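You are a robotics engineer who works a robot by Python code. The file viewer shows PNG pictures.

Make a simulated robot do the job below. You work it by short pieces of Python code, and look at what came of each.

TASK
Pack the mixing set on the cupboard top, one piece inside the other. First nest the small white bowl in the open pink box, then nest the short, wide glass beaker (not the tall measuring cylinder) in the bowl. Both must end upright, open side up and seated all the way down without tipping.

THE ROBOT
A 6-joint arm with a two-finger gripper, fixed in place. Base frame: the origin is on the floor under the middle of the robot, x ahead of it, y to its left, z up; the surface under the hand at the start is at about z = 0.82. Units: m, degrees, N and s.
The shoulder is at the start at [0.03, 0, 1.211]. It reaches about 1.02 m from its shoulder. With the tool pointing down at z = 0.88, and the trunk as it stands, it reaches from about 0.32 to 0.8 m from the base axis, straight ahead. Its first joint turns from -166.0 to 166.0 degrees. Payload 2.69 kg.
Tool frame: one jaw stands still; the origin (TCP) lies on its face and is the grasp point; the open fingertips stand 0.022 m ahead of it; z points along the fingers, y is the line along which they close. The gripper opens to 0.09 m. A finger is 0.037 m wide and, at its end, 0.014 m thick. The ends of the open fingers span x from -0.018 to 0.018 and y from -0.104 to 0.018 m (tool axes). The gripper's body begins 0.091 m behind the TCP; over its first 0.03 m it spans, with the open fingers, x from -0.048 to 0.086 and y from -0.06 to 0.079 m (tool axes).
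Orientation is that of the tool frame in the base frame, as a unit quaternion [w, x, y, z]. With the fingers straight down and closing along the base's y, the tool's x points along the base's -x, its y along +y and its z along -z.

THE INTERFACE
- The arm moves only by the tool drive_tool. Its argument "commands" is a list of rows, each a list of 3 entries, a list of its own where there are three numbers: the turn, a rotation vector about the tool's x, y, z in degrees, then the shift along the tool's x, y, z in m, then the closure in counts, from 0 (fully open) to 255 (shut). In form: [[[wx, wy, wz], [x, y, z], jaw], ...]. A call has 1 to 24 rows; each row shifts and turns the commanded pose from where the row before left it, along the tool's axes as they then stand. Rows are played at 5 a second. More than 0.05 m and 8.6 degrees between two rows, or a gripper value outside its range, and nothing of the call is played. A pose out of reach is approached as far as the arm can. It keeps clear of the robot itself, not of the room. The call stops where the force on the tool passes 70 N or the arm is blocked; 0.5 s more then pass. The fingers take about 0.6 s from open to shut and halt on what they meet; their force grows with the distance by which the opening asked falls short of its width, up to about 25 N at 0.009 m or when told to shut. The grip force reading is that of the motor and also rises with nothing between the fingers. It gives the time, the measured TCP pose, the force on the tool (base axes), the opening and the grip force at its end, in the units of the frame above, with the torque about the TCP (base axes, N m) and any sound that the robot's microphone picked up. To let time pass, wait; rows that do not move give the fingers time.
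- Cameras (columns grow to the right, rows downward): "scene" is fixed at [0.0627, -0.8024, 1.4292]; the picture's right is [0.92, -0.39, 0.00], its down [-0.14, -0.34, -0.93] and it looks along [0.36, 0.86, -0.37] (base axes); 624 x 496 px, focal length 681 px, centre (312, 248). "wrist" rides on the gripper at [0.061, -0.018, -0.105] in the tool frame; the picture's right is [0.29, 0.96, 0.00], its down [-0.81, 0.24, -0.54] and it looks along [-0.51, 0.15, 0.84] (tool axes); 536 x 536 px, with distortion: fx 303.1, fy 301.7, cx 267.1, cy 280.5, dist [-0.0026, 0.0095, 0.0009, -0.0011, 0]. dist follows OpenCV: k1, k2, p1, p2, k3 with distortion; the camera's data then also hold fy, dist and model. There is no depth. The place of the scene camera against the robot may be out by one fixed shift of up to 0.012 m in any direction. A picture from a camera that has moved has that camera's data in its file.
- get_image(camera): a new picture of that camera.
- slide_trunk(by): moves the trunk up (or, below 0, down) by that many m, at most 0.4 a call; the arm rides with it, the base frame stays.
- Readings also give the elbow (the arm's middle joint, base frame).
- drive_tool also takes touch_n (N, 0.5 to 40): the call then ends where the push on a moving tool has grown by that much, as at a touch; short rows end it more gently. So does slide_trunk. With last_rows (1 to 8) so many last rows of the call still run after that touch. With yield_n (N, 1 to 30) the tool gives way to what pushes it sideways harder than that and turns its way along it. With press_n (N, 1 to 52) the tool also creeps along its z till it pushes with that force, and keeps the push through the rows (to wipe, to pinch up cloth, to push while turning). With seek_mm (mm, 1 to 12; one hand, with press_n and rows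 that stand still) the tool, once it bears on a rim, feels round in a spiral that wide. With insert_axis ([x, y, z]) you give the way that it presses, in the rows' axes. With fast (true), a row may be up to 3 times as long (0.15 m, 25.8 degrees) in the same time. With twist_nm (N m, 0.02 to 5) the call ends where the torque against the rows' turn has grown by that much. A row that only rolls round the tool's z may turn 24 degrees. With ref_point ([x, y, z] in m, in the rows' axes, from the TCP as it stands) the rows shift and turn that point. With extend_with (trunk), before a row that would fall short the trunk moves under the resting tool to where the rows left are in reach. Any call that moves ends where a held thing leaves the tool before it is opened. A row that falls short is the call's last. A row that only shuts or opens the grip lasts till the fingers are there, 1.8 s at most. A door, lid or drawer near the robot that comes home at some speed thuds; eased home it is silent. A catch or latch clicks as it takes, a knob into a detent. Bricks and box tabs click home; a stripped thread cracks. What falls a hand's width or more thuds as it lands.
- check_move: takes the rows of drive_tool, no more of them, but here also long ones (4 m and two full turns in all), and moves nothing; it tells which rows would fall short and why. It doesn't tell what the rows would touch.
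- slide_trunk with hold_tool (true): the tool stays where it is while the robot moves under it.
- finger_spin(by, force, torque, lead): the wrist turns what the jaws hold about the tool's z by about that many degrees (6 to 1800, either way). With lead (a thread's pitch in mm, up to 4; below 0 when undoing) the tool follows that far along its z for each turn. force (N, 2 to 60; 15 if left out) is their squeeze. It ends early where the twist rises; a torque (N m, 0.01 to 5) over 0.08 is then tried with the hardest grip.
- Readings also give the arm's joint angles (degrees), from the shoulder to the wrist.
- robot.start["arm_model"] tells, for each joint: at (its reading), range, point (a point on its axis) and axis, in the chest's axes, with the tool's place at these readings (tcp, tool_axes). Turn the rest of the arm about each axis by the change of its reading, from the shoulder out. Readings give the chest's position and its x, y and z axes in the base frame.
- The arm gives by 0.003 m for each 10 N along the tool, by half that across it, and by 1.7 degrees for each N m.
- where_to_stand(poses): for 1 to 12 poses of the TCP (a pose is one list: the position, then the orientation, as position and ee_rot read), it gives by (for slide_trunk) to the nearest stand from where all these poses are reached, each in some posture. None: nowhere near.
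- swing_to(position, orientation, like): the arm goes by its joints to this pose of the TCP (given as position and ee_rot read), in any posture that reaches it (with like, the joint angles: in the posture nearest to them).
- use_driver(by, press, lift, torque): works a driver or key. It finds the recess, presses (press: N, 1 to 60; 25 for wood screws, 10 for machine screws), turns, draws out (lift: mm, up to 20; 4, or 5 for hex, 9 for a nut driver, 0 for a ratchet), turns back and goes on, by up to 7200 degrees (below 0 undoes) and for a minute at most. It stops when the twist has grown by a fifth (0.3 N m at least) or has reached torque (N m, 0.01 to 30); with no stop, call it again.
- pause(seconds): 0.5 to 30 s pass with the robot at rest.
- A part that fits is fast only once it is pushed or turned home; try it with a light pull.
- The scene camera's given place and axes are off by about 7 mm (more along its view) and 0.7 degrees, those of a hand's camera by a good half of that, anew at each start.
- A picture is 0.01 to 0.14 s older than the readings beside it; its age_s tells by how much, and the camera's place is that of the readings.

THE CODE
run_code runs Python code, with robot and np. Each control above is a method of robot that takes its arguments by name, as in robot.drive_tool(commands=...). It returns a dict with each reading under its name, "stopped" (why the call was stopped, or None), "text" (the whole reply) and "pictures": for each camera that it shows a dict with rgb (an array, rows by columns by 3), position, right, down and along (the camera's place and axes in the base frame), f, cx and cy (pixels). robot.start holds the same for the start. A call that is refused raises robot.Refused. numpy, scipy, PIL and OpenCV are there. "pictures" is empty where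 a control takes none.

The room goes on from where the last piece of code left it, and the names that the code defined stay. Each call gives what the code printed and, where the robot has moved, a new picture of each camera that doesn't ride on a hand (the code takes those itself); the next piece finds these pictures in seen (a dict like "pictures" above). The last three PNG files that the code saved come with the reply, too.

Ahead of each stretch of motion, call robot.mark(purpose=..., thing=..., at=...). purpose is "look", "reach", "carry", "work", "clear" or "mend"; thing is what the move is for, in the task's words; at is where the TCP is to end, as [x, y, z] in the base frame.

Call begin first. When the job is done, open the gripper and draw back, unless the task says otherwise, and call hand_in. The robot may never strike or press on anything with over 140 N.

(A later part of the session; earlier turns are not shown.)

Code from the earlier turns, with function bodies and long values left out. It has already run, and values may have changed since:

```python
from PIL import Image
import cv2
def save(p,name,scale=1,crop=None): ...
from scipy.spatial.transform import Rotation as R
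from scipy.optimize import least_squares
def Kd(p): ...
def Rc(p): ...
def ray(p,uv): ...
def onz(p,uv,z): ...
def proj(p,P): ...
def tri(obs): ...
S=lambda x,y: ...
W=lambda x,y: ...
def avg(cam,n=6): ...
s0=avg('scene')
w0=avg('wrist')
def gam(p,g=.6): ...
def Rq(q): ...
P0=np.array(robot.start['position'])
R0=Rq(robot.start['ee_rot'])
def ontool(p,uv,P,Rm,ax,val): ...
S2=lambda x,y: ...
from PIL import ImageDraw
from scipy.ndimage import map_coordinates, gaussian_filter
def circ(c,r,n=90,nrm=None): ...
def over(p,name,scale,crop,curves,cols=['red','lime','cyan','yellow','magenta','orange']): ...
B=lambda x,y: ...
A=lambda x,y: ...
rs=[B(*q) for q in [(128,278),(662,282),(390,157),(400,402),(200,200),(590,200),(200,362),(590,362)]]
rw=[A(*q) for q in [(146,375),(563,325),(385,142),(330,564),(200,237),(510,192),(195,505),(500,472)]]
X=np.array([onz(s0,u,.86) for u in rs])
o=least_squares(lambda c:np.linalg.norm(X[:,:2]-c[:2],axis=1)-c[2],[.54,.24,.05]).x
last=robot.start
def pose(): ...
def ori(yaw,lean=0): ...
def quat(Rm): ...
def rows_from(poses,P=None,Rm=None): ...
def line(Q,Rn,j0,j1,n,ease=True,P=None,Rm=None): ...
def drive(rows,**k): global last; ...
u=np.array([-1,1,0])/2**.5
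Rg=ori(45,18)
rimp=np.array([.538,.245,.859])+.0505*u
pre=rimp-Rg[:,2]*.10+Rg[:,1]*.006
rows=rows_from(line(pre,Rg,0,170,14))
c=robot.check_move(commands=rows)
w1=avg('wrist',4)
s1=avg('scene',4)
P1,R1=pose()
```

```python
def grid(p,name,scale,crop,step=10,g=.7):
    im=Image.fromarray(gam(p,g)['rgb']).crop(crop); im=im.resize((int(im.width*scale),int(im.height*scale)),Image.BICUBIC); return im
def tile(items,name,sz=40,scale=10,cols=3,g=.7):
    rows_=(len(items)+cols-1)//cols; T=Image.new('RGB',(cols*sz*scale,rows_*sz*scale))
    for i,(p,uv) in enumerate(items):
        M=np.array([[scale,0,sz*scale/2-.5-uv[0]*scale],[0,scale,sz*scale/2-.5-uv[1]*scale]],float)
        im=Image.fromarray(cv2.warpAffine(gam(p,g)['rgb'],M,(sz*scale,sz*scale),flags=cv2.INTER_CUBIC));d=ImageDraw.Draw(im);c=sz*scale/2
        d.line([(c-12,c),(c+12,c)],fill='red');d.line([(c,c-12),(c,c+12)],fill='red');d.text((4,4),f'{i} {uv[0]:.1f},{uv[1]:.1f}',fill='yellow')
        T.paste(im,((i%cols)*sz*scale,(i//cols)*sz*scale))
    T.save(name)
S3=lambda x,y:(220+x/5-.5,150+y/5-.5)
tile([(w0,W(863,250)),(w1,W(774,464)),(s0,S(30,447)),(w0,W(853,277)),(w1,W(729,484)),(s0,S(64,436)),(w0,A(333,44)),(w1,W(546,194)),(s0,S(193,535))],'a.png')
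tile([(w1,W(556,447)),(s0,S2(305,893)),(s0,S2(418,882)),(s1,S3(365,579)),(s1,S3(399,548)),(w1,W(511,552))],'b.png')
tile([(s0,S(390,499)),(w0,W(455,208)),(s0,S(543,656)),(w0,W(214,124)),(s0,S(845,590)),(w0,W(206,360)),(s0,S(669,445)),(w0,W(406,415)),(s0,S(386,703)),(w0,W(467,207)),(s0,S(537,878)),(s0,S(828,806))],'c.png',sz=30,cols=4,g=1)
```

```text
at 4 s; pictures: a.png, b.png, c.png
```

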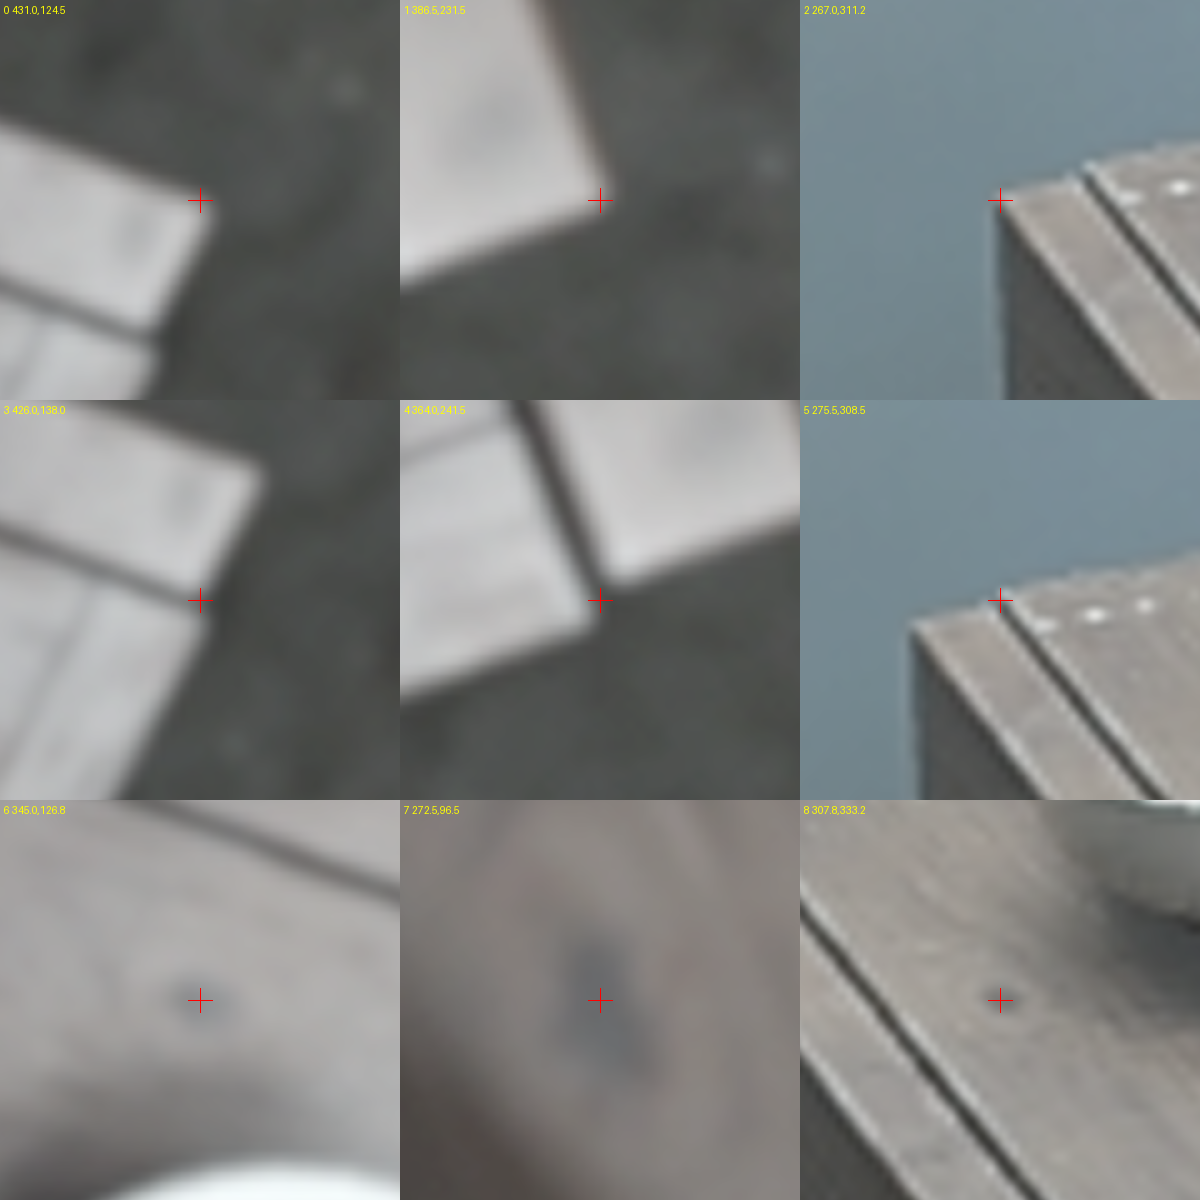

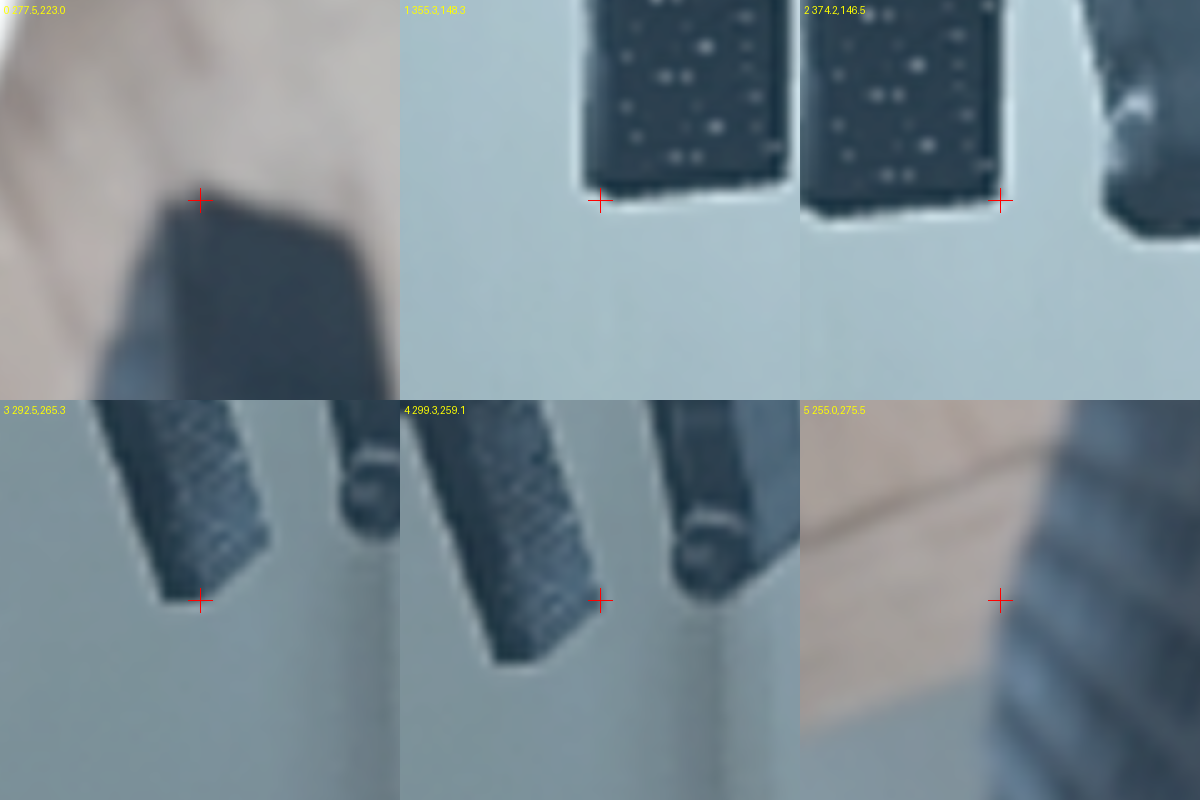

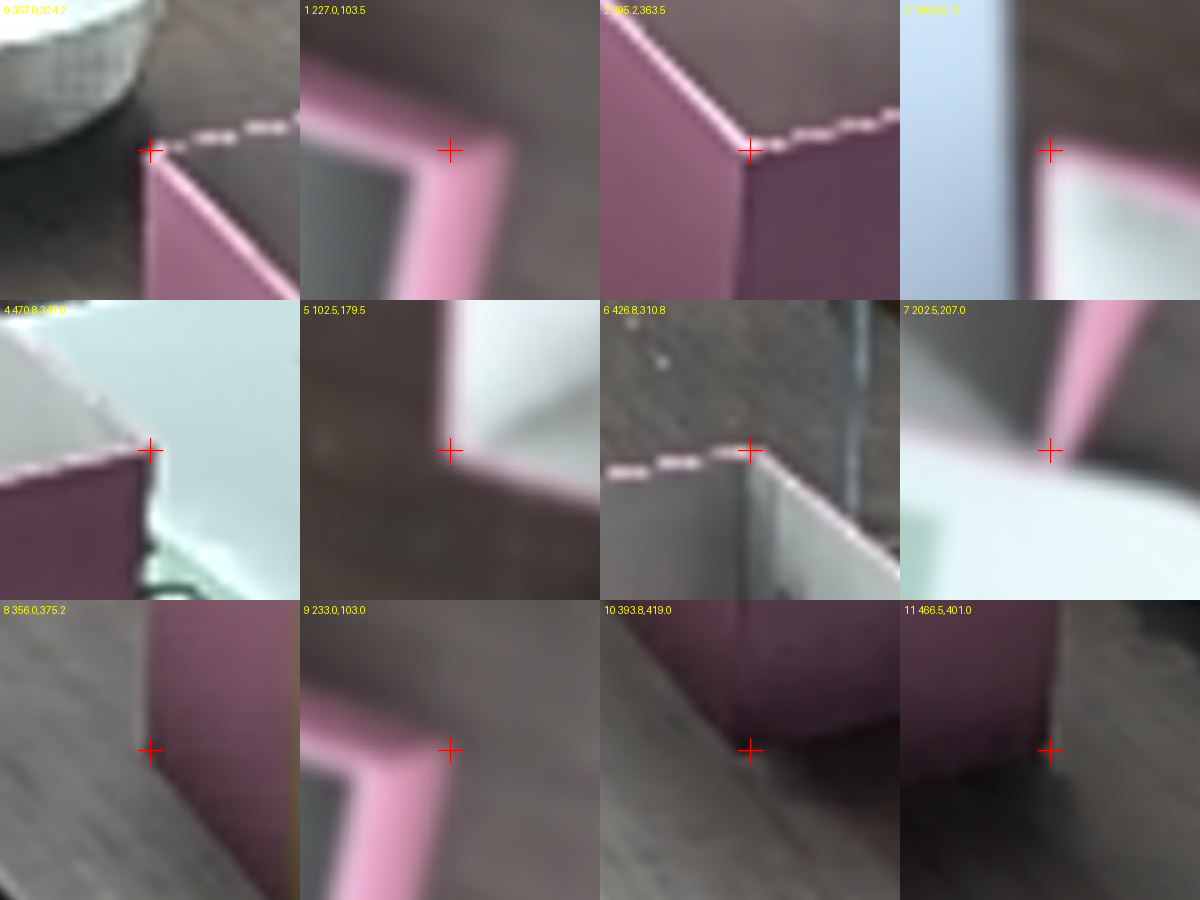

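```python
def adj(p,d):
    q=dict(p);M=Rc(p);q['position']=p['position']+M@d[:3];M=M@R.from_rotvec(d[3:6]).as_matrix()
    q['right'],q['down'],q['along']=M.T;return q
def edgepts(p,c,angs,r0,r1):
    g=gaussian_filter(p['rgb'].astype(float).mean(2),.5);out=[]
    for a in np.radians(angs):
        t=np.arange(r0,r1,.1);x=c[0]+t*np.cos(a);y=c[1]+t*np.sin(a)
        v=map_coordinates(g,[y,x],order=3);i=np.argmin(np.gradient(v));out.append((x[i],y[i]))
    return out
e0=edgepts(w0,W(698,357),range(0,360,20),25,45)
e1=edgepts(w1,W(394,338),[a for a in range(0,360,15) if not 90<a<160],50,95)
es=edgepts(s0,B(395,279),[0,10,170,180,190,200,220,250,270,290,320,340,350],9,32)
def rimres(p,pts,c,r):
    X=np.array([onz(p,u,c[2]) for u in pts]);d=X-c;d[:,2]=0
    Y=c+d/np.linalg.norm(d,axis=1)[:,None]*r
    t=np.cross([0,0,1],d);a=proj(p,Y);b=proj(p,Y+t*.01)-a;b/=np.linalg.norm(b,axis=1)[:,None]
    e=np.array(pts)-a;return e[:,0]*b[:,1]-e[:,1]*b[:,0]
def boxc(b,sx,sy,z,e=0):
    return np.array([b[0],b[1],0])+R.from_rotvec([0,0,b[2]]).apply([sx*(b[3]+e),sy*(b[4]+e),0])+[0,0,z]
def res(x,extra=None):
    dw,ds=x[:6],x[6:12];zt=x[12];b=x[13:19];bo=x[19:23];T=x[23:29].reshape(3,2);hw,zf=x[29:31]
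    a0,a1,s=adj(w0,dw),adj(w1,dw),adj(s0,ds);r=[dw[:3]/.003,dw[3:]/.006,ds[:3]/.009,ds[3:]/.01,[(hw-.0175)/.002,(zf-.022)/.002]]
    for t,o in zip(T,[[(432.3,124.5),(387.5,232),(266.6,311)],[(426,138.5),(364,242),(275.2,308.4)],[(345.2,126.9),(272.7,97),(308,333.3)]]):
        for p,uv in zip((a0,a1,s),o): r.append((proj(p,np.r_[t,zt])[0]-uv)/.7)
    for (sx,sy),us,uw in [((-1,1),(357,324.5),(224.7,104.8)),((-1,-1),(395.2,363.8),(106.5,61.7)),((1,-1),(470.5,346.6),(102.6,179.8)),((1,1),(427.2,310.6),(202.2,207.8))]:
        X=boxc(b,sx,sy,b[5]);r+=[(proj(s,X)[0]-us)/.6,(proj(a0,X)[0]-uw)/.6]
    for (sx,sy),p,uv in [((-1,1),s,(355.8,375.5)),((-1,1),a0,(233.3,102.3)),((-1,-1),s,(393,419.8)),((1,-1),s,(466.3,401))]:
        r.append((proj(p,boxc(b,sx,sy,zt,.001))[0]-uv)/1)
    for p,e in ((a0,e0),(a1,e1),(s,es)): r.append(rimres(p,e,bo[:3],bo[3])/1)
    for p,P,Rm,sg,uv,sd in [(s,P0,R0,1,(356,148.2),.7),(s,P0,R0,-1,(374.2,146.5),.7),(s,P1,R1,1,(292.7,265.3),.7),(s,P1,R1,-1,(299.5,259.8),.7),(a1,P1,R1,1,(275,221.5),2),(a1,P1,R1,-1,(255,277),5)]:
        r.append((proj(p,P+Rm@np.array([sg*hw,0,zf]))[0]-uv)/sd)
    if extra: r+=extra(x)
    return np.concatenate([np.ravel(q) for q in r])
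x0=np.r_[np.zeros(12),.82,.557,-.01,0,.064,.064,.917,.538,.245,.86,.05,.44,.34,.46,.34,.47,.24,.0175,.022]
o=least_squares(res,x0,x_scale=.01);x=o.x;sd=np.sqrt(np.diag(np.linalg.inv(o.jac.T@o.jac)))
for n,sl in [('dw',slice(0,6)),('ds',slice(6,12)),('zt',slice(12,13)),('box',slice(13,19)),('bowl',slice(19,23)),('fing',slice(29,31))]: print(n,x[sl],sd[sl])
print(np.round(o.fun,1))
```

```text
dw [ 0.0016 -0.0005 -0.0004  0.0029  0.0049  0.0008] [0.0008 0.0013 0.0019 0.0027 0.0031 0.0037]
ds [-0.0096 -0.002  -0.0153  0.001  -0.0026  0.0035] [0.0044 0.0047 0.0045 0.0036 0.0037 0.0034]
zt [0.8205] [0.002]
box [ 0.5521 -0.0076 -0.0179  0.0642  0.0643  0.9175] [0.0014 0.0011 0.0049 0.0004 0.0004 0.0019]
bowl [0.5346 0.2474 0.8629 0.0503] [0.001  0.0009 0.0018 0.0003]
fing [0.0158 0.0221] [0.0006 0.0015]
[ 0.5 -0.2 -0.1  0.5  0.8  0.1 -1.1 -0.2 -1.7  0.1 -0.3  0.4 -0.8  0.
  0.1  0.6  0.2 -0.5 -0.  -1.5  0.1  0.1 -0.  -0.2 -0.  -0.5 -0.1 -0.1
  0.1  0.1  0.2  0.4  0.4 -0.1 -0.4  0.1  0.2 -0.4 -0.1  0.1  0.5  0.1
  0.8 -1.2 -0.6  0.2  0.2  1.3 -0.5  0.6 -0.2 -0.6 -0.6  0.4  0.3  0.3
 -0.2 -0.4 -0.5 -0.3 -0.3 -0.3 -0.  -0.1 -0.  -0.1 -0.3 -0.3 -0.3 -0.1
  0.2  0.2  0.1 -0.2  0.1  0.1  0.1  0.4  0.4  0.2  0.1 -0.1 -0.1  0.3
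  0.2  0.1  0.3  0.2  0.1 -0.2 -0.1 -0.3 -0.1 -0.2 -0.  -0.2 -0.1  0.1
  0.2 -0.3 -0.4 -0.4 -0.2 -0.4  0.3 -0.2  0.1 -0.4 -0.2 -0.3 -0.5  0.3
  0.8  0.2  0.  -0.2 -0.1  0.1  0.4]
at 4 s; pictures: none, as the robot has not moved
```

```python
dw,ds=x[:6].copy(),x[6:12].copy();zt=x[12];box=x[13:19].copy();bowl=x[19:23].copy()
a1=adj(w1,dw);sa=adj(s1,ds)
for xy,xx in [((305,513),.016),((288,643),-.016),((391,430),.016),((365,553),-.016),((270,500),.016),((350,390),.0185)]:
    print(xy,ontool(a1,W(*xy),P1,R1,0,xx),ontool(a1,W(*xy),P1,R1,1,-.0303))
for xy in [(424,438),(437,530),(455,548),(452,526),(401,277),(415,318)]: print(xy,ontool(sa,S3(*xy),P1,R1,0,.018))
over(gam(a1,3),'a.png',6,(120,85,275,255),[circ(bowl[:3],bowl[3]),circ([bowl[0],bowl[1],.827],.019)])
over(gam(sa,.7),'b.png',14,(300,282,370,335),[circ(bowl[:3]-[0,0,d],r) for d,r in [(0,bowl[3]),(.01,.046),(.02,.0425),(.03,.035),(.042,.018)]])
save(gam(s1,.5),'c.png',12,(260,190,335,275))
```

```text
(305, 513) [ 0.016  -0.0364 -0.0316] [ 0.031  -0.0303 -0.0558]
(288, 643) [-0.016  -0.0389 -0.0232] [ 0.0156 -0.0303 -0.0566]
(391, 430) [ 0.016  -0.0319  0.0047] [ 0.0212 -0.0303 -0.0079]
(365, 553) [-0.016  -0.0333  0.0097] [-0.0012 -0.0303 -0.0123]
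(270, 500) [ 0.016  -0.0415 -0.0306] [ 0.0375 -0.0303 -0.0657]
(350, 390) [ 0.0185 -0.0419  0.0125] [ 0.0393 -0.0303 -0.0441]
(424, 438) [ 0.018  -0.0425 -0.0294]
(437, 530) [ 0.018  -0.0363  0.006 ]
(455, 548) [ 0.018  -0.0412  0.014 ]
(452, 526) [ 0.018  -0.0428  0.0054]
(401, 277) [ 0.018  -0.0531 -0.0899]
(415, 318) [ 0.018  -0.0536 -0.0741]
at 4 s; pictures: a.png, b.png, c.png
```

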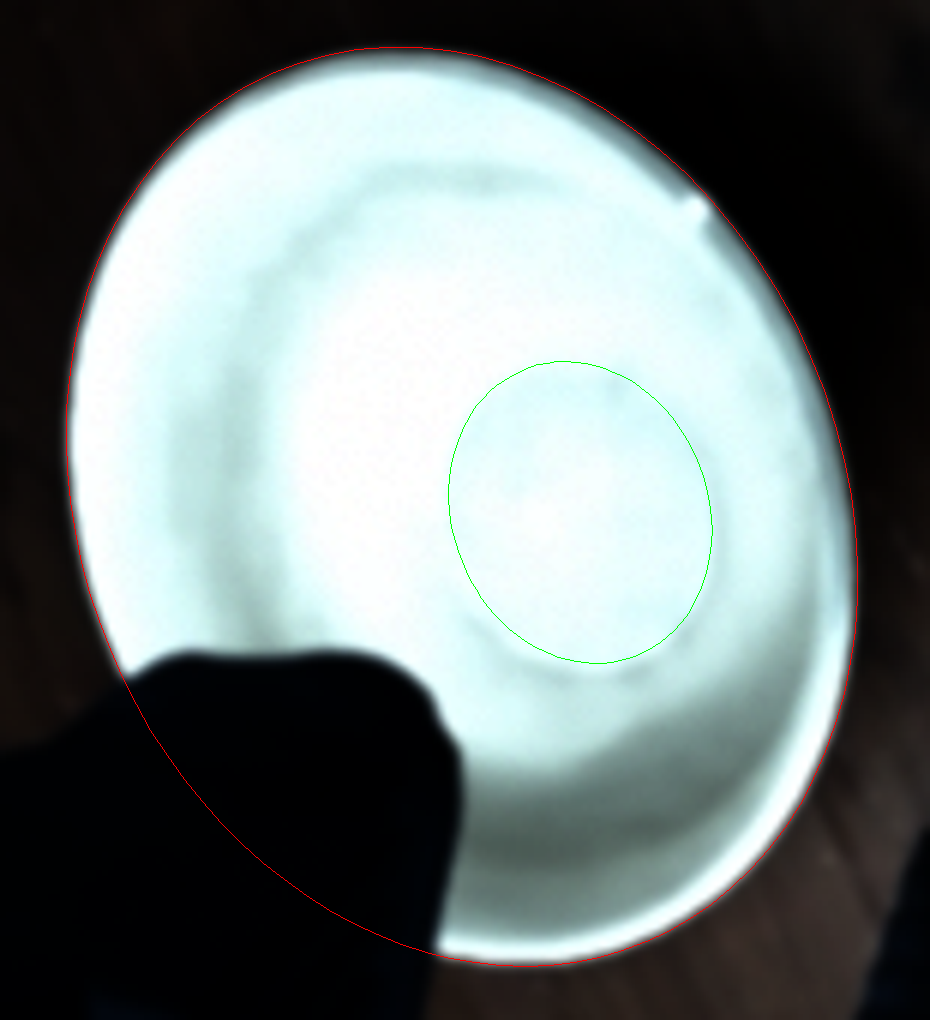

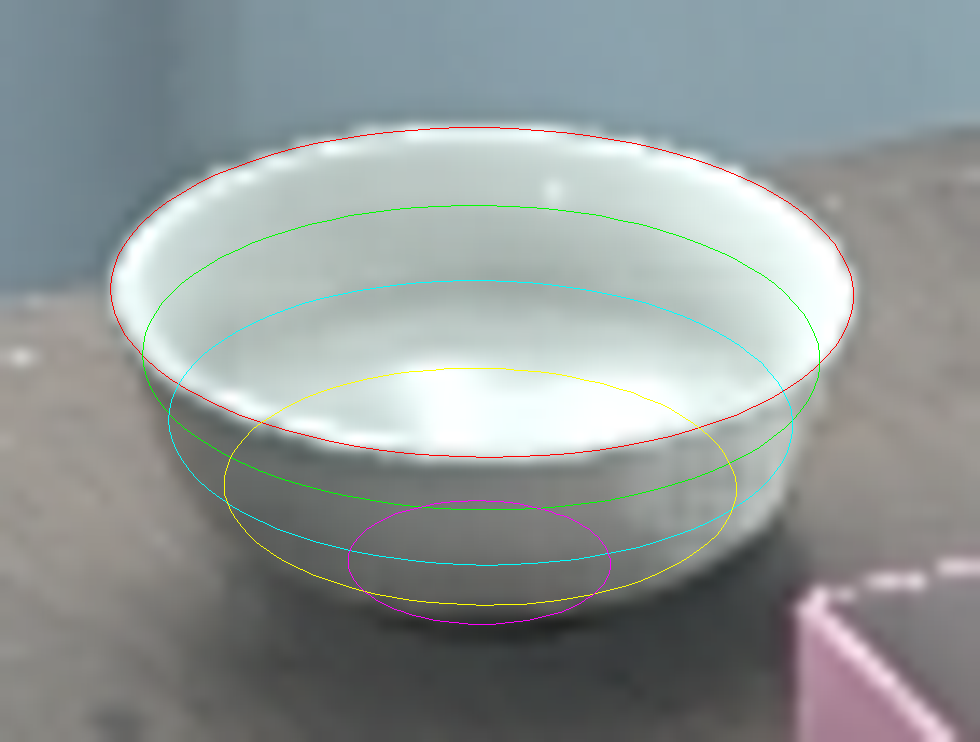

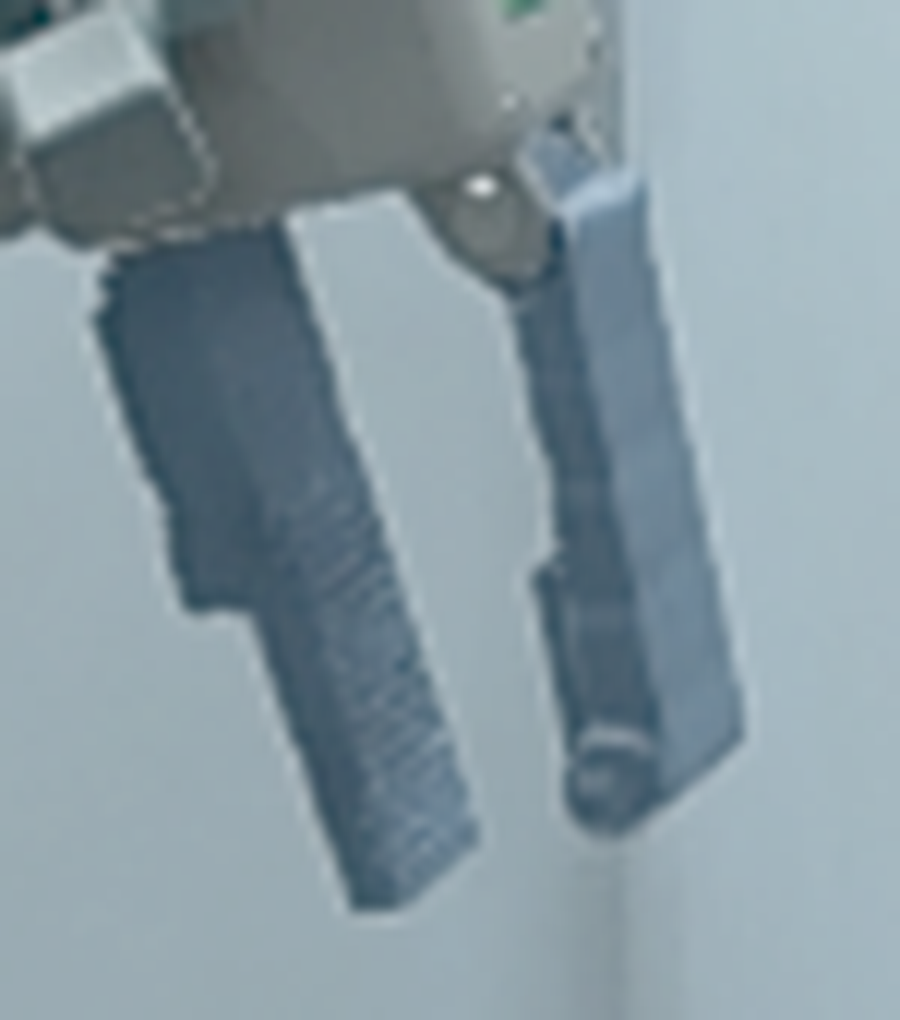

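```python
Rg=ori(45,19)
lip=bowl[:3]+bowl[3]*u
G=lip+Rg[:,2]*.012+Rg[:,1]*.001
P,Rm=pose();print('offset now',Rg.T@(P-G),G)
ps=line(G,Rg,170,185,10)
ps=[(Q+Rg[:,1]*.003*np.sin(np.pi*((i+1)/10)**2),Rn,j) for i,(Q,Rn,j) in enumerate(ps)]
robot.mark(purpose='reach',thing='small white bowl',at=G.tolist())
drive(rows_from(ps))
w2=avg('wrist',2);s2=avg('scene',2);P2,R2=pose();print(Rg.T@(P2-G))
over(gam(adj(w2,dw),1),'a.png',2,None,[circ(bowl[:3],bowl[3])]);over(gam(adj(s2,ds)),'b.png',8,(270,235,380,345),[circ(bowl[:3],bowl[3])])
```

```text
offset now [ 0.0014  0.0005 -0.1081] [0.5011 0.2808 0.8513]
t: 6.3
position: [0.5028, 0.2817, 0.8499]
ee_rot: [0.062, -0.378, 0.911, -0.154]
wrist_force: [-0.2, -0.3, -0.3]
moment: [-0.02, -0.01, 0.0]
finger_gap: 0.0249
grasp_force: 0.1
joint angles: [-39.0, 55.2, 0.0, 102.7, -45.2, 27.3, 35.3]
elbow: [0.3072, 0.2243, 1.4093]
joints allow a turn about the tool's z of: [130.0, -210.0]
trunk travel left (down, up): [-0.279, 0.261]
chest position: [0.0045, 0.0023, 1.2095]
chest axes: [[1.0, 0.0, -0.003], [0.0, 1.0, -0.002], [0.003, 0.002, 1.0]]
[-0.0018 -0.0001  0.0015]
at 6 s; pictures: scene, a.png, b.png
```

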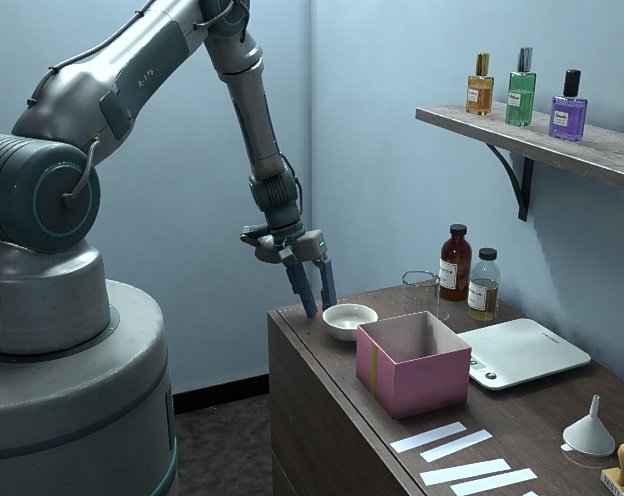

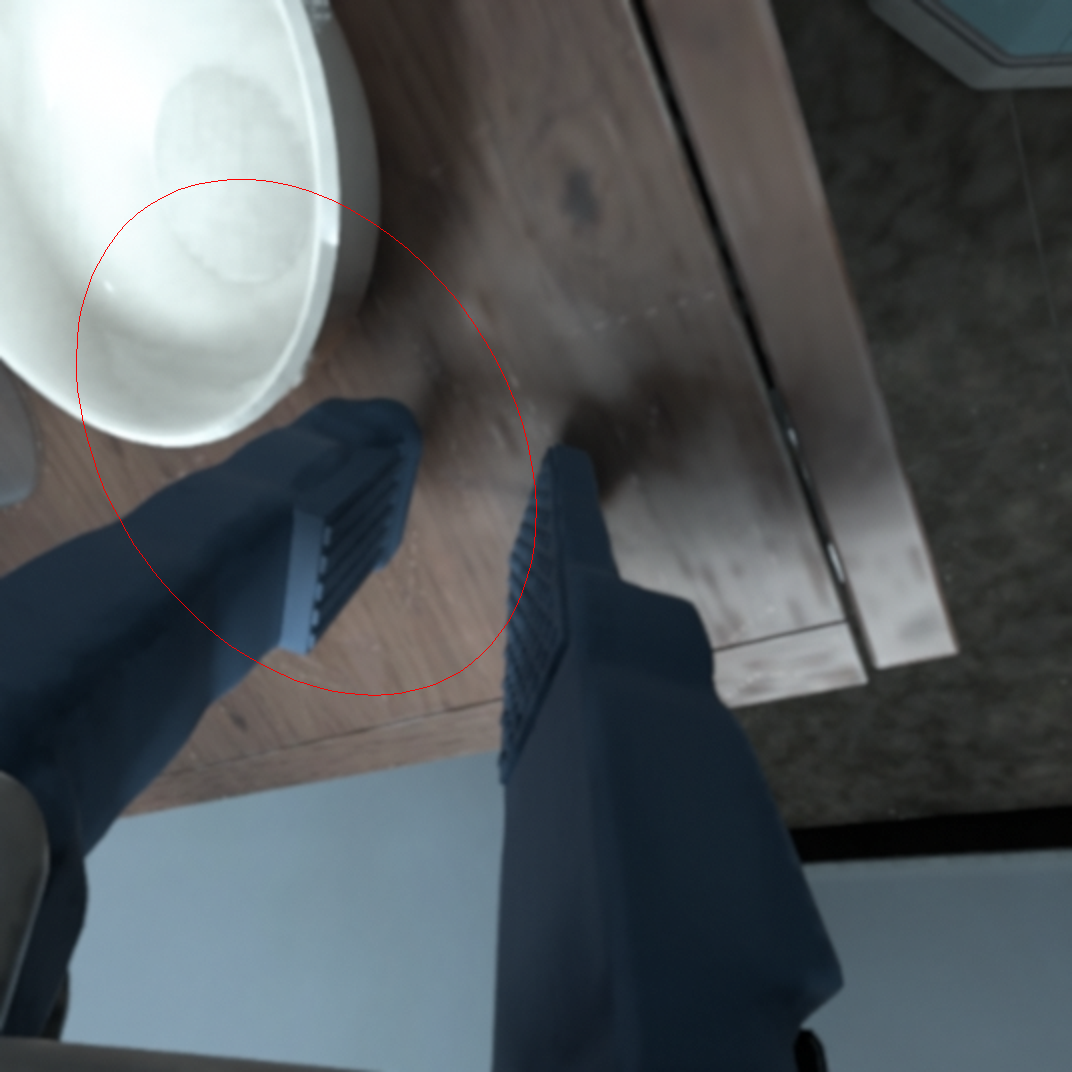

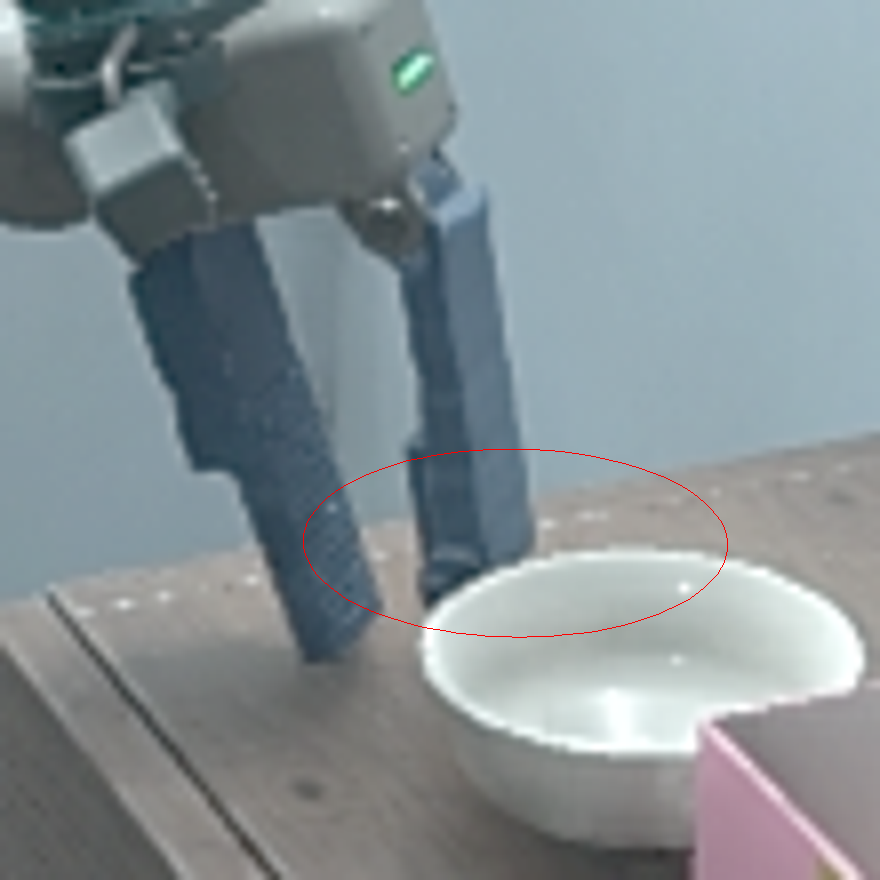

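```python
w2=avg('wrist',4);s2=avg('scene',4)
S4=lambda x,y:(270+x/8-.5,235+y/8-.5)
a2=adj(w2,dw)
T=x[23:29].reshape(3,2)
print((proj(a2,np.c_[T,[zt]*3])+.5)*2)
print((proj(adj(s2,ds),[P2+R2@[.016,0,.022],P2+R2@[-.016,0,.022]])+.5-[270,235])*8)
tile([(w2,W(959,653)),(w2,W(873,672)),(w2,W(581,198)),(s2,S4(338,660)),(s2,S4(383,612)),(w2,W(305,370))],'a.png',sz=50,scale=8)
save(gam(w2,1),'b.png',4,(0,0,230,260))
```

```text
[[960.305  659.3915]
 [870.126  680.9145]
 [577.2402 200.5304]]
[[338.9201 663.6598]
 [388.3655 607.7014]]
at 6 s; pictures: a.png, b.png
```

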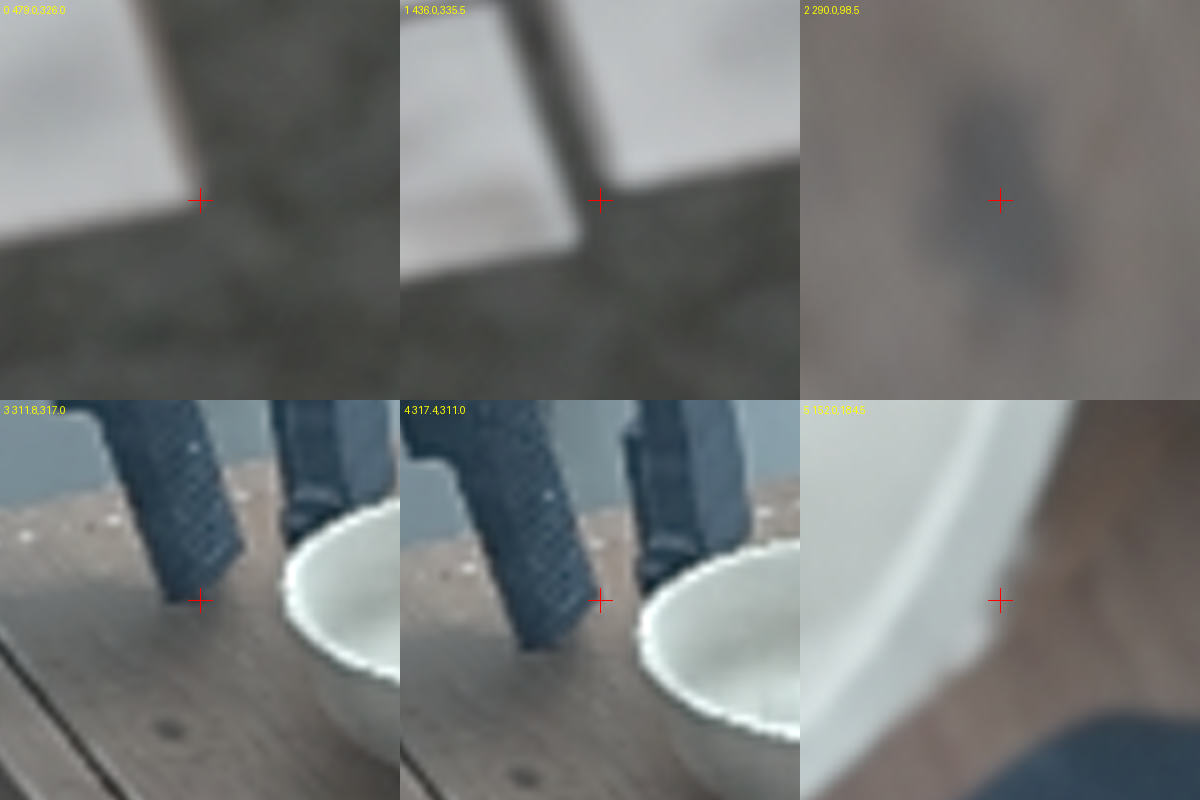

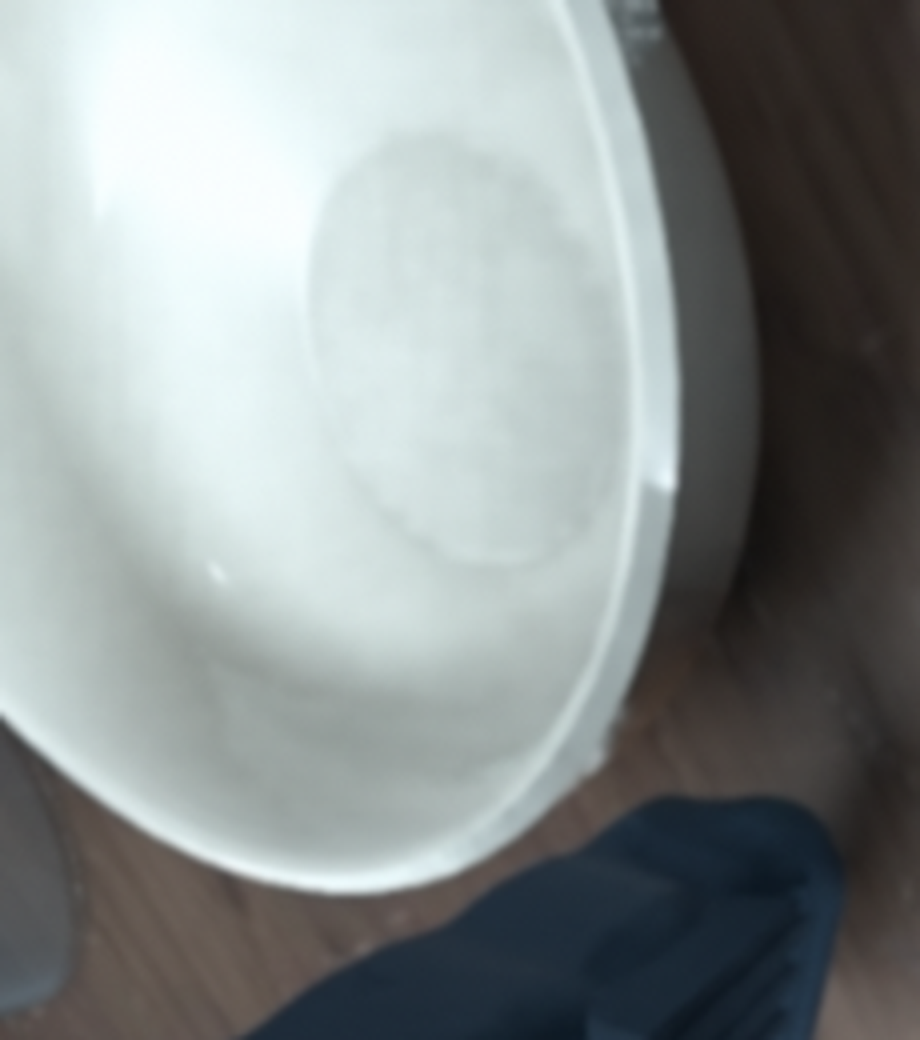

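```python
Z=lambda x,y:(x/4-.5,y/4-.5)
e2=[Z(*q) for q in [(0,714),(100,800),(200,861),(340,894),(440,878),(530,817),(632,685),(665,570),(680,420),(668,250),(640,110),(608,10)]]
e2top=[Z(*q) for q in [(560,10),(597,130),(626,300),(634,420),(622,560),(590,670),(535,760),(440,840)]]
es2=[S4(*q) for q in [(421,650),(864,655),(640,549),(500,576),(790,578),(480,722),(600,751)]]
def extra(x):
    a2=adj(w2,x[:6]);s=adj(s2,x[6:12]);T=x[23:29].reshape(3,2);r=[]
    for t,uv,sdv in zip(T,[(479,326.3),(435.5,338.5),(290.3,98.8)],[1,2,1.2]): r.append((proj(a2,np.r_[t,x[12]])[0]-uv)/sdv)
    c=np.r_[x[31:33],x[21]]
    r+=[rimres(a2,e2,c,x[22])/2,rimres(s,es2,c,x[22])/1]
    for sg,uv in [(1,(310.9,317.3)),(-1,(317.3,311))]: r.append((proj(s,P2+R2@np.array([sg*x[29],0,x[30]]))[0]-uv)/.7)
    return r
o=least_squares(res,np.r_[x[:31],.535,.18],x_scale=.01,kwargs=dict(extra=extra));x2=o.x;sd=np.sqrt(np.diag(np.linalg.inv(o.jac.T@o.jac)))
for n,sl in [('dw',slice(0,6)),('ds',slice(6,12)),('zt',slice(12,13)),('box',slice(13,19)),('bowl',slice(19,23)),('fing',slice(29,31)),('new',slice(31,33))]: print(n,x2[sl],sd[sl])
print(np.round(o.fun,1))
lipo=x2[19:22]+x2[22]*u
print('old lip in tool frame at start / end',R1.T@(lipo-P1),R2.T@(lipo-P2))
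c=np.r_[x2[31:33],x2[21]]
over(adj(w2,x2[:6]),'a.png',4,(0,0,230,260),[circ(c-[0,0,d],r) for d,r in [(0,x2[22]),(.01,.046),(.02,.0425),(.03,.035),(.036,.019)]])
```

```text
dw [ 0.0009  0.0007 -0.001   0.0042  0.0052  0.0031] [0.0007 0.0011 0.0017 0.0021 0.0028 0.0034]
ds [-0.0113 -0.0005 -0.0173  0.0026 -0.001   0.0031] [0.0042 0.0042 0.0035 0.0032 0.0035 0.0031]
zt [0.8203] [0.0018]
box [ 0.5523 -0.0079 -0.0193  0.0643  0.0644  0.9175] [0.0012 0.0009 0.0048 0.0003 0.0004 0.0018]
bowl [0.5352 0.2476 0.8633 0.0504] [0.0008 0.0009 0.0016 0.0002]
fing [0.0155 0.0215] [0.0006 0.0015]
new [0.5375 0.1844] [0.001  0.0009]
[ 0.3  0.2 -0.3  0.7  0.9  0.5 -1.3 -0.1 -1.9  0.3 -0.1  0.3 -1.  -0.2
 -0.3  0.6  0.1 -1.2 -0.1 -1.3  0.1  0.1  0.2 -0.2 -0.2 -0.4 -0.2 -0.3
  0.8 -0.1 -0.   0.6  0.4 -0.1 -0.3  0.1  0.2 -0.5 -0.1  0.2  0.6  0.2
  0.7 -1.2 -0.5  0.3  0.3  1.3 -0.6  0.7 -0.3 -0.5 -0.7  0.5  0.3  0.4
 -0.3 -0.3 -0.4 -0.2 -0.2 -0.2  0.1  0.   0.  -0.  -0.2 -0.3 -0.3 -0.1
  0.2  0.1  0.1 -0.2  0.1  0.2  0.2  0.4  0.4  0.1  0.  -0.1 -0.1  0.3
  0.2  0.   0.3  0.1  0.1 -0.1 -0.  -0.2 -0.1 -0.1  0.  -0.2 -0.2  0.1
  0.2 -0.2 -0.3 -0.3 -0.2 -0.3  0.3 -0.1  0.2 -0.2 -0.2 -0.6 -0.4  0.1
  0.7 -0.2  0.1  0.3 -0.6  0.3  0.   0.1  0.9 -0.4  0.1 -0.8  0.3  0.1
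 -0.  -0.4 -0.2  0.   0.9 -0.4 -0.2 -0.2 -0.1 -0.2  0.   0.3 -0.2 -0.3
  0.5 -0.4 -0.1  0.3  1.1  0.   0.5 -0.6]
old lip in tool frame at start / end [-0.0022 -0.0037  0.0957] [ 0.0012 -0.0012 -0.0138]
at 6 s; pictures: a.png
```

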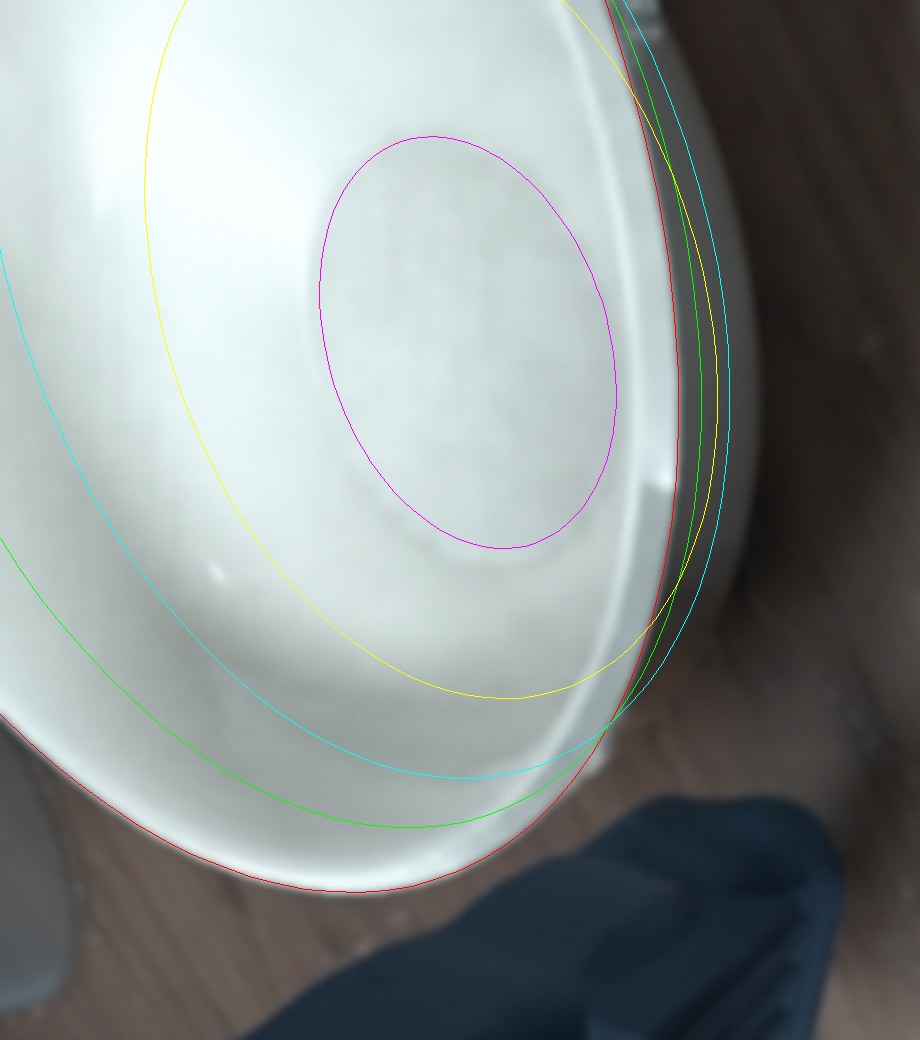

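```python
x=x2;dw,ds=x[:6].copy(),x[6:12].copy();zt=x[12];box=x[13:19].copy();bowl=np.r_[x[31:33],x[21:23]]
def bez(ctrl,Rn,j0,j1,n,P=None,Rm=None):
    if P is None: P,Rm=pose()
    from math import comb
    C=[P]+[np.array(c) for c in ctrl];k=len(C)-1
    tt=np.linspace(0,1,400);pts=sum(comb(k,i)*((1-tt)**(k-i)*tt**i)[:,None]*C[i] for i in range(k+1))
    L=np.r_[0,np.cumsum(np.linalg.norm(np.diff(pts,axis=0),axis=1))];L/=L[-1]
    rv=R.from_matrix(Rm.T@Rn).as_rotvec();out=[]
    for i in range(1,n+1):
        t=i/n;s=t*t*(3-2*t)
        out.append((np.array([np.interp(s,L,pts[:,a]) for a in range(3)]),Rm@R.from_rotvec(rv*s).as_matrix(),j0+(j1-j0)*t**2))
    return out
Rg=ori(45,17);lip=bowl[:3]+bowl[3]*u
pre=lip-Rg[:,2]*.040+Rg[:,1]*.012
ps=bez([P2-R2[:,2]*.10,pre-Rg[:,2]*.05,pre],Rg,185,150,13)
for Q,Rn,j in ps:
    pts=np.array([Q+Rn@np.array(t) for t in [(.018,0,.022),(.018,-.045,.016),(-.018,-.045,.016)]]);rc=circ(bowl[:3],bowl[3])
    print(Q,np.linalg.norm(pts[:,None]-rc[None],axis=2).min(1),int(j))
robot.mark(purpose='mend',thing='small white bowl',at=pre.tolist())
drive(rows_from(ps))
w3=avg('wrist',3);s3=avg('scene',3);P3,R3=pose();print(Rg.T@(P3-pre),R3.T@(lip-P3))
over(adj(w3,dw),'a.png',2,None,[circ(bowl[:3],bowl[3]),np.array([P3+R3@np.array([xx,0,.04]) for xx in (-.018,.018)])]);over(gam(adj(s3,ds)),'b.png',8,(280,240,390,350),[circ(bowl[:3],bowl[3])])
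```

```text
[0.5023 0.2822 0.8521] [0.0514 0.0119 0.0296] 184
[0.5008 0.2836 0.8583] [0.0495 0.0072 0.029 ] 184
[0.4984 0.2853 0.8677] [0.0479 0.008  0.03  ] 183
[0.4954 0.2868 0.8798] [0.048  0.0184 0.0348] 181
[0.4917 0.2871 0.8938] [0.051  0.0315 0.0429] 179
[0.4877 0.2849 0.9086] [0.0562 0.0455 0.0529] 177
[0.4835 0.2781 0.9223] [0.0611 0.0581 0.0619] 174
[0.4806 0.2649 0.929 ] [0.0601 0.0642 0.0649] 171
[0.4806 0.2515 0.9242] [0.0509 0.0599 0.0593] 168
[0.482  0.2432 0.915 ] [0.04   0.0518 0.0512] 164
[0.4837 0.2389 0.9063] [0.031  0.0443 0.0441] 159
[0.485  0.237  0.9002] [0.0254 0.0394 0.0394] 155
[0.4855 0.2365 0.898 ] [0.0235 0.0377 0.0377] 150
t: 9.2
position: [0.4842, 0.2364, 0.8978]
ee_rot: [0.058, -0.38, 0.913, -0.137]
wrist_force: [0.3, -0.3, 0.2]
moment: [0.0, -0.01, -0.04]
finger_gap: 0.0354
grasp_force: 0.1
joint angles: [-35.1, 46.1, 0.0, 112.9, -45.1, 24.1, 31.9]
elbow: [0.2916, 0.1836, 1.4631]
joints allow a turn about the tool's z of: [140.0, -200.0]
trunk travel left (down, up): [-0.279, 0.261]
chest position: [0.0045, 0.002, 1.2094]
chest axes: [[1.0, 0.0, -0.003], [0.0, 1.0, -0.0017], [0.003, 0.0017, 1.0]]
[ 0.001   0.0009 -0.    ] [-0.0008 -0.0128  0.0401]
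at 9 s; pictures: scene, a.png, b.png
```

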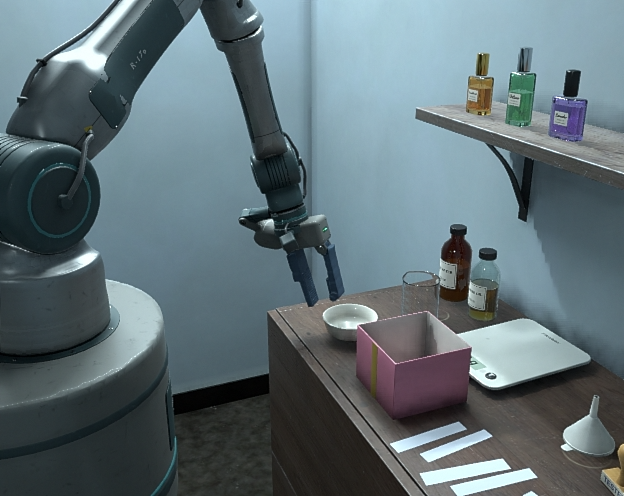

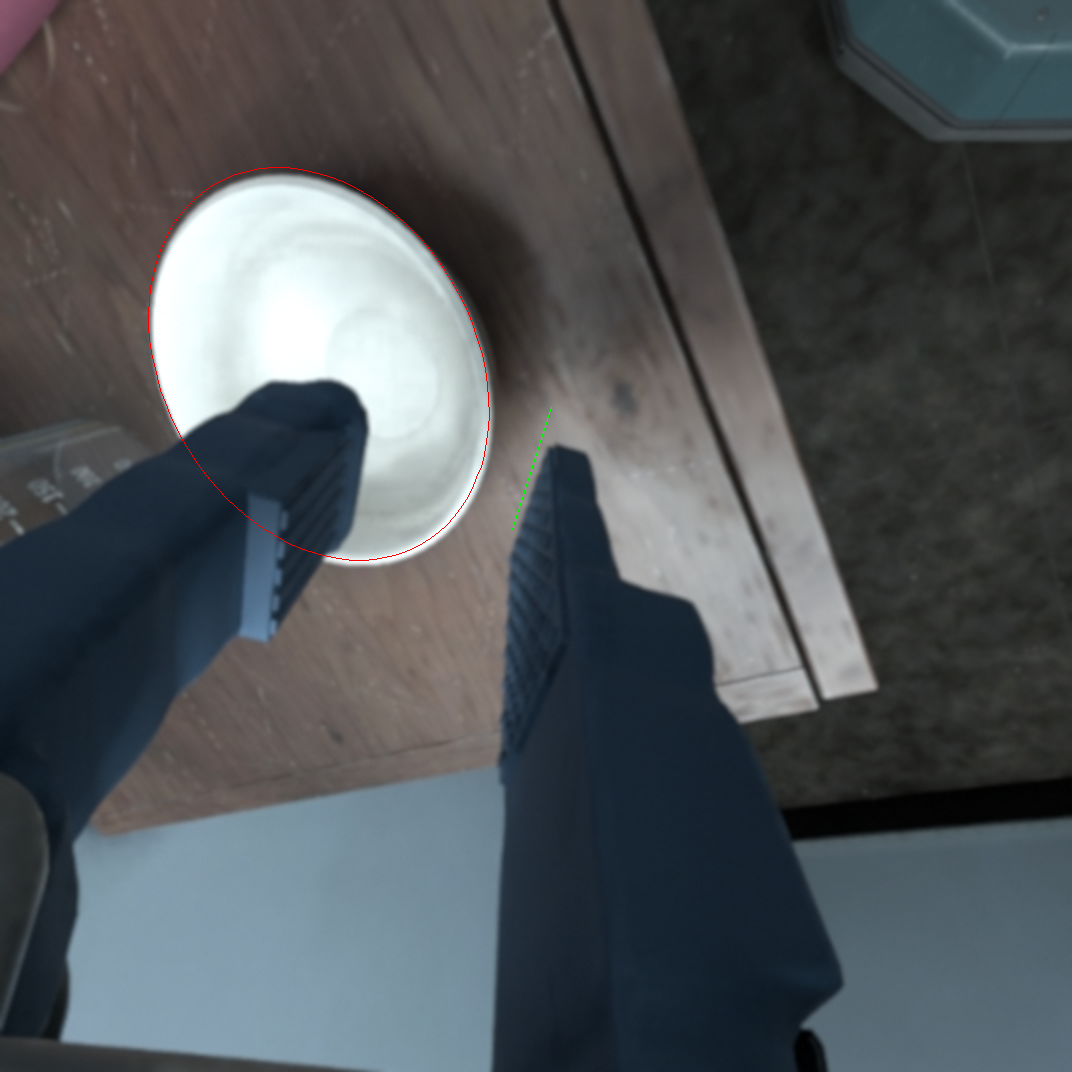

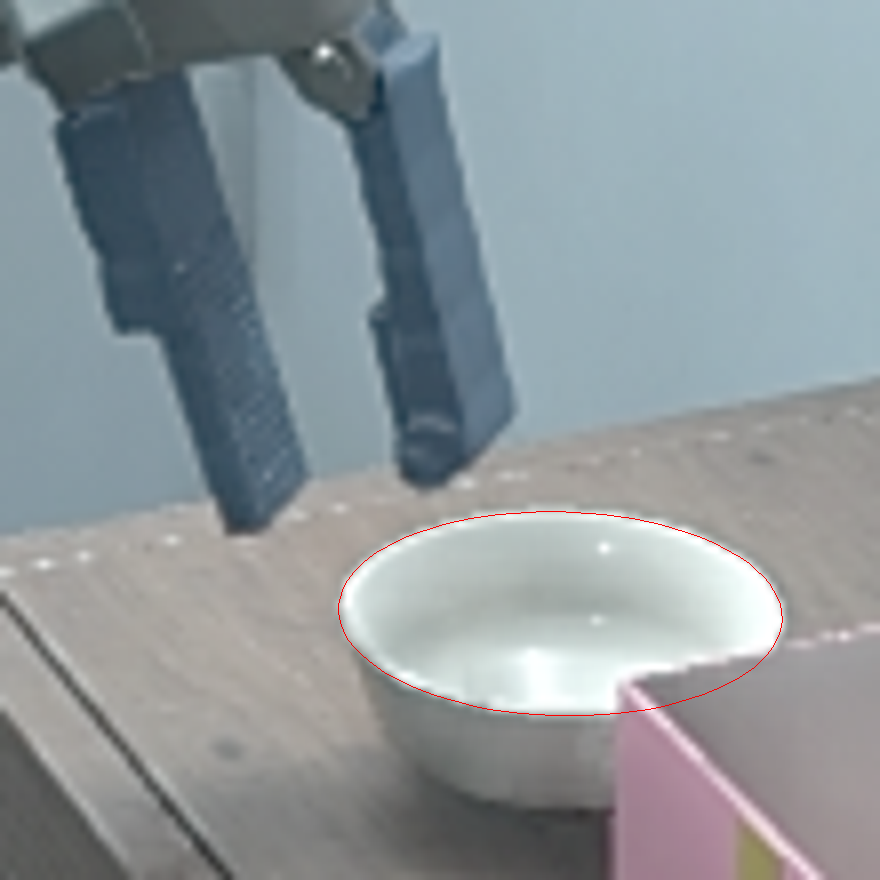

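```python
rows=[[[0,0,0],[-.001,0,.012],150],[[0,0,0],[-.0005,0,.014],150],[[0,0,0],[0,-.002,.012],155],[[0,0,0],[0,-.004,.009],165],[[0,0,0],[0,-.004,.004],175]]
G=P3+R3@np.sum([r[1] for r in rows],0)
robot.mark(purpose='reach',thing='small white bowl',at=G.tolist())
drive(rows,touch_n=2)
w4=avg('wrist',3);s4=avg('scene',3);P4,R4=pose();print(R4.T@(lip-P4))
over(adj(w4,dw),'a.png',2,None,[circ(bowl[:3],bowl[3])]);over(gam(adj(s4,ds)),'b.png',8,(280,240,390,350),[circ(bowl[:3],bowl[3])])
```

```text
t: 11.8
position: [0.5031, 0.2197, 0.8518]
ee_rot: [0.056, -0.381, 0.913, -0.137]
wrist_force: [0.6, -0.8, -0.8]
moment: [0.02, 0.01, 0.0]
finger_gap: 0.0282
grasp_force: 0.0
joint angles: [-32.4, 52.4, 0.0, 109.7, -51.2, 21.5, 35.9]
elbow: [0.3227, 0.1863, 1.4257]
joints allow a turn about the tool's z of: [130.0, -210.0]
trunk travel left (down, up): [-0.279, 0.261]
chest position: [0.0028, 0.0027, 1.2105]
chest axes: [[1.0, 0.0, -0.0031], [0.0, 1.0, -0.0016], [0.0031, 0.0016, 1.0]]
[ 0.0006 -0.0023 -0.0113]
at 12 s; pictures: scene, a.png, b.png
```

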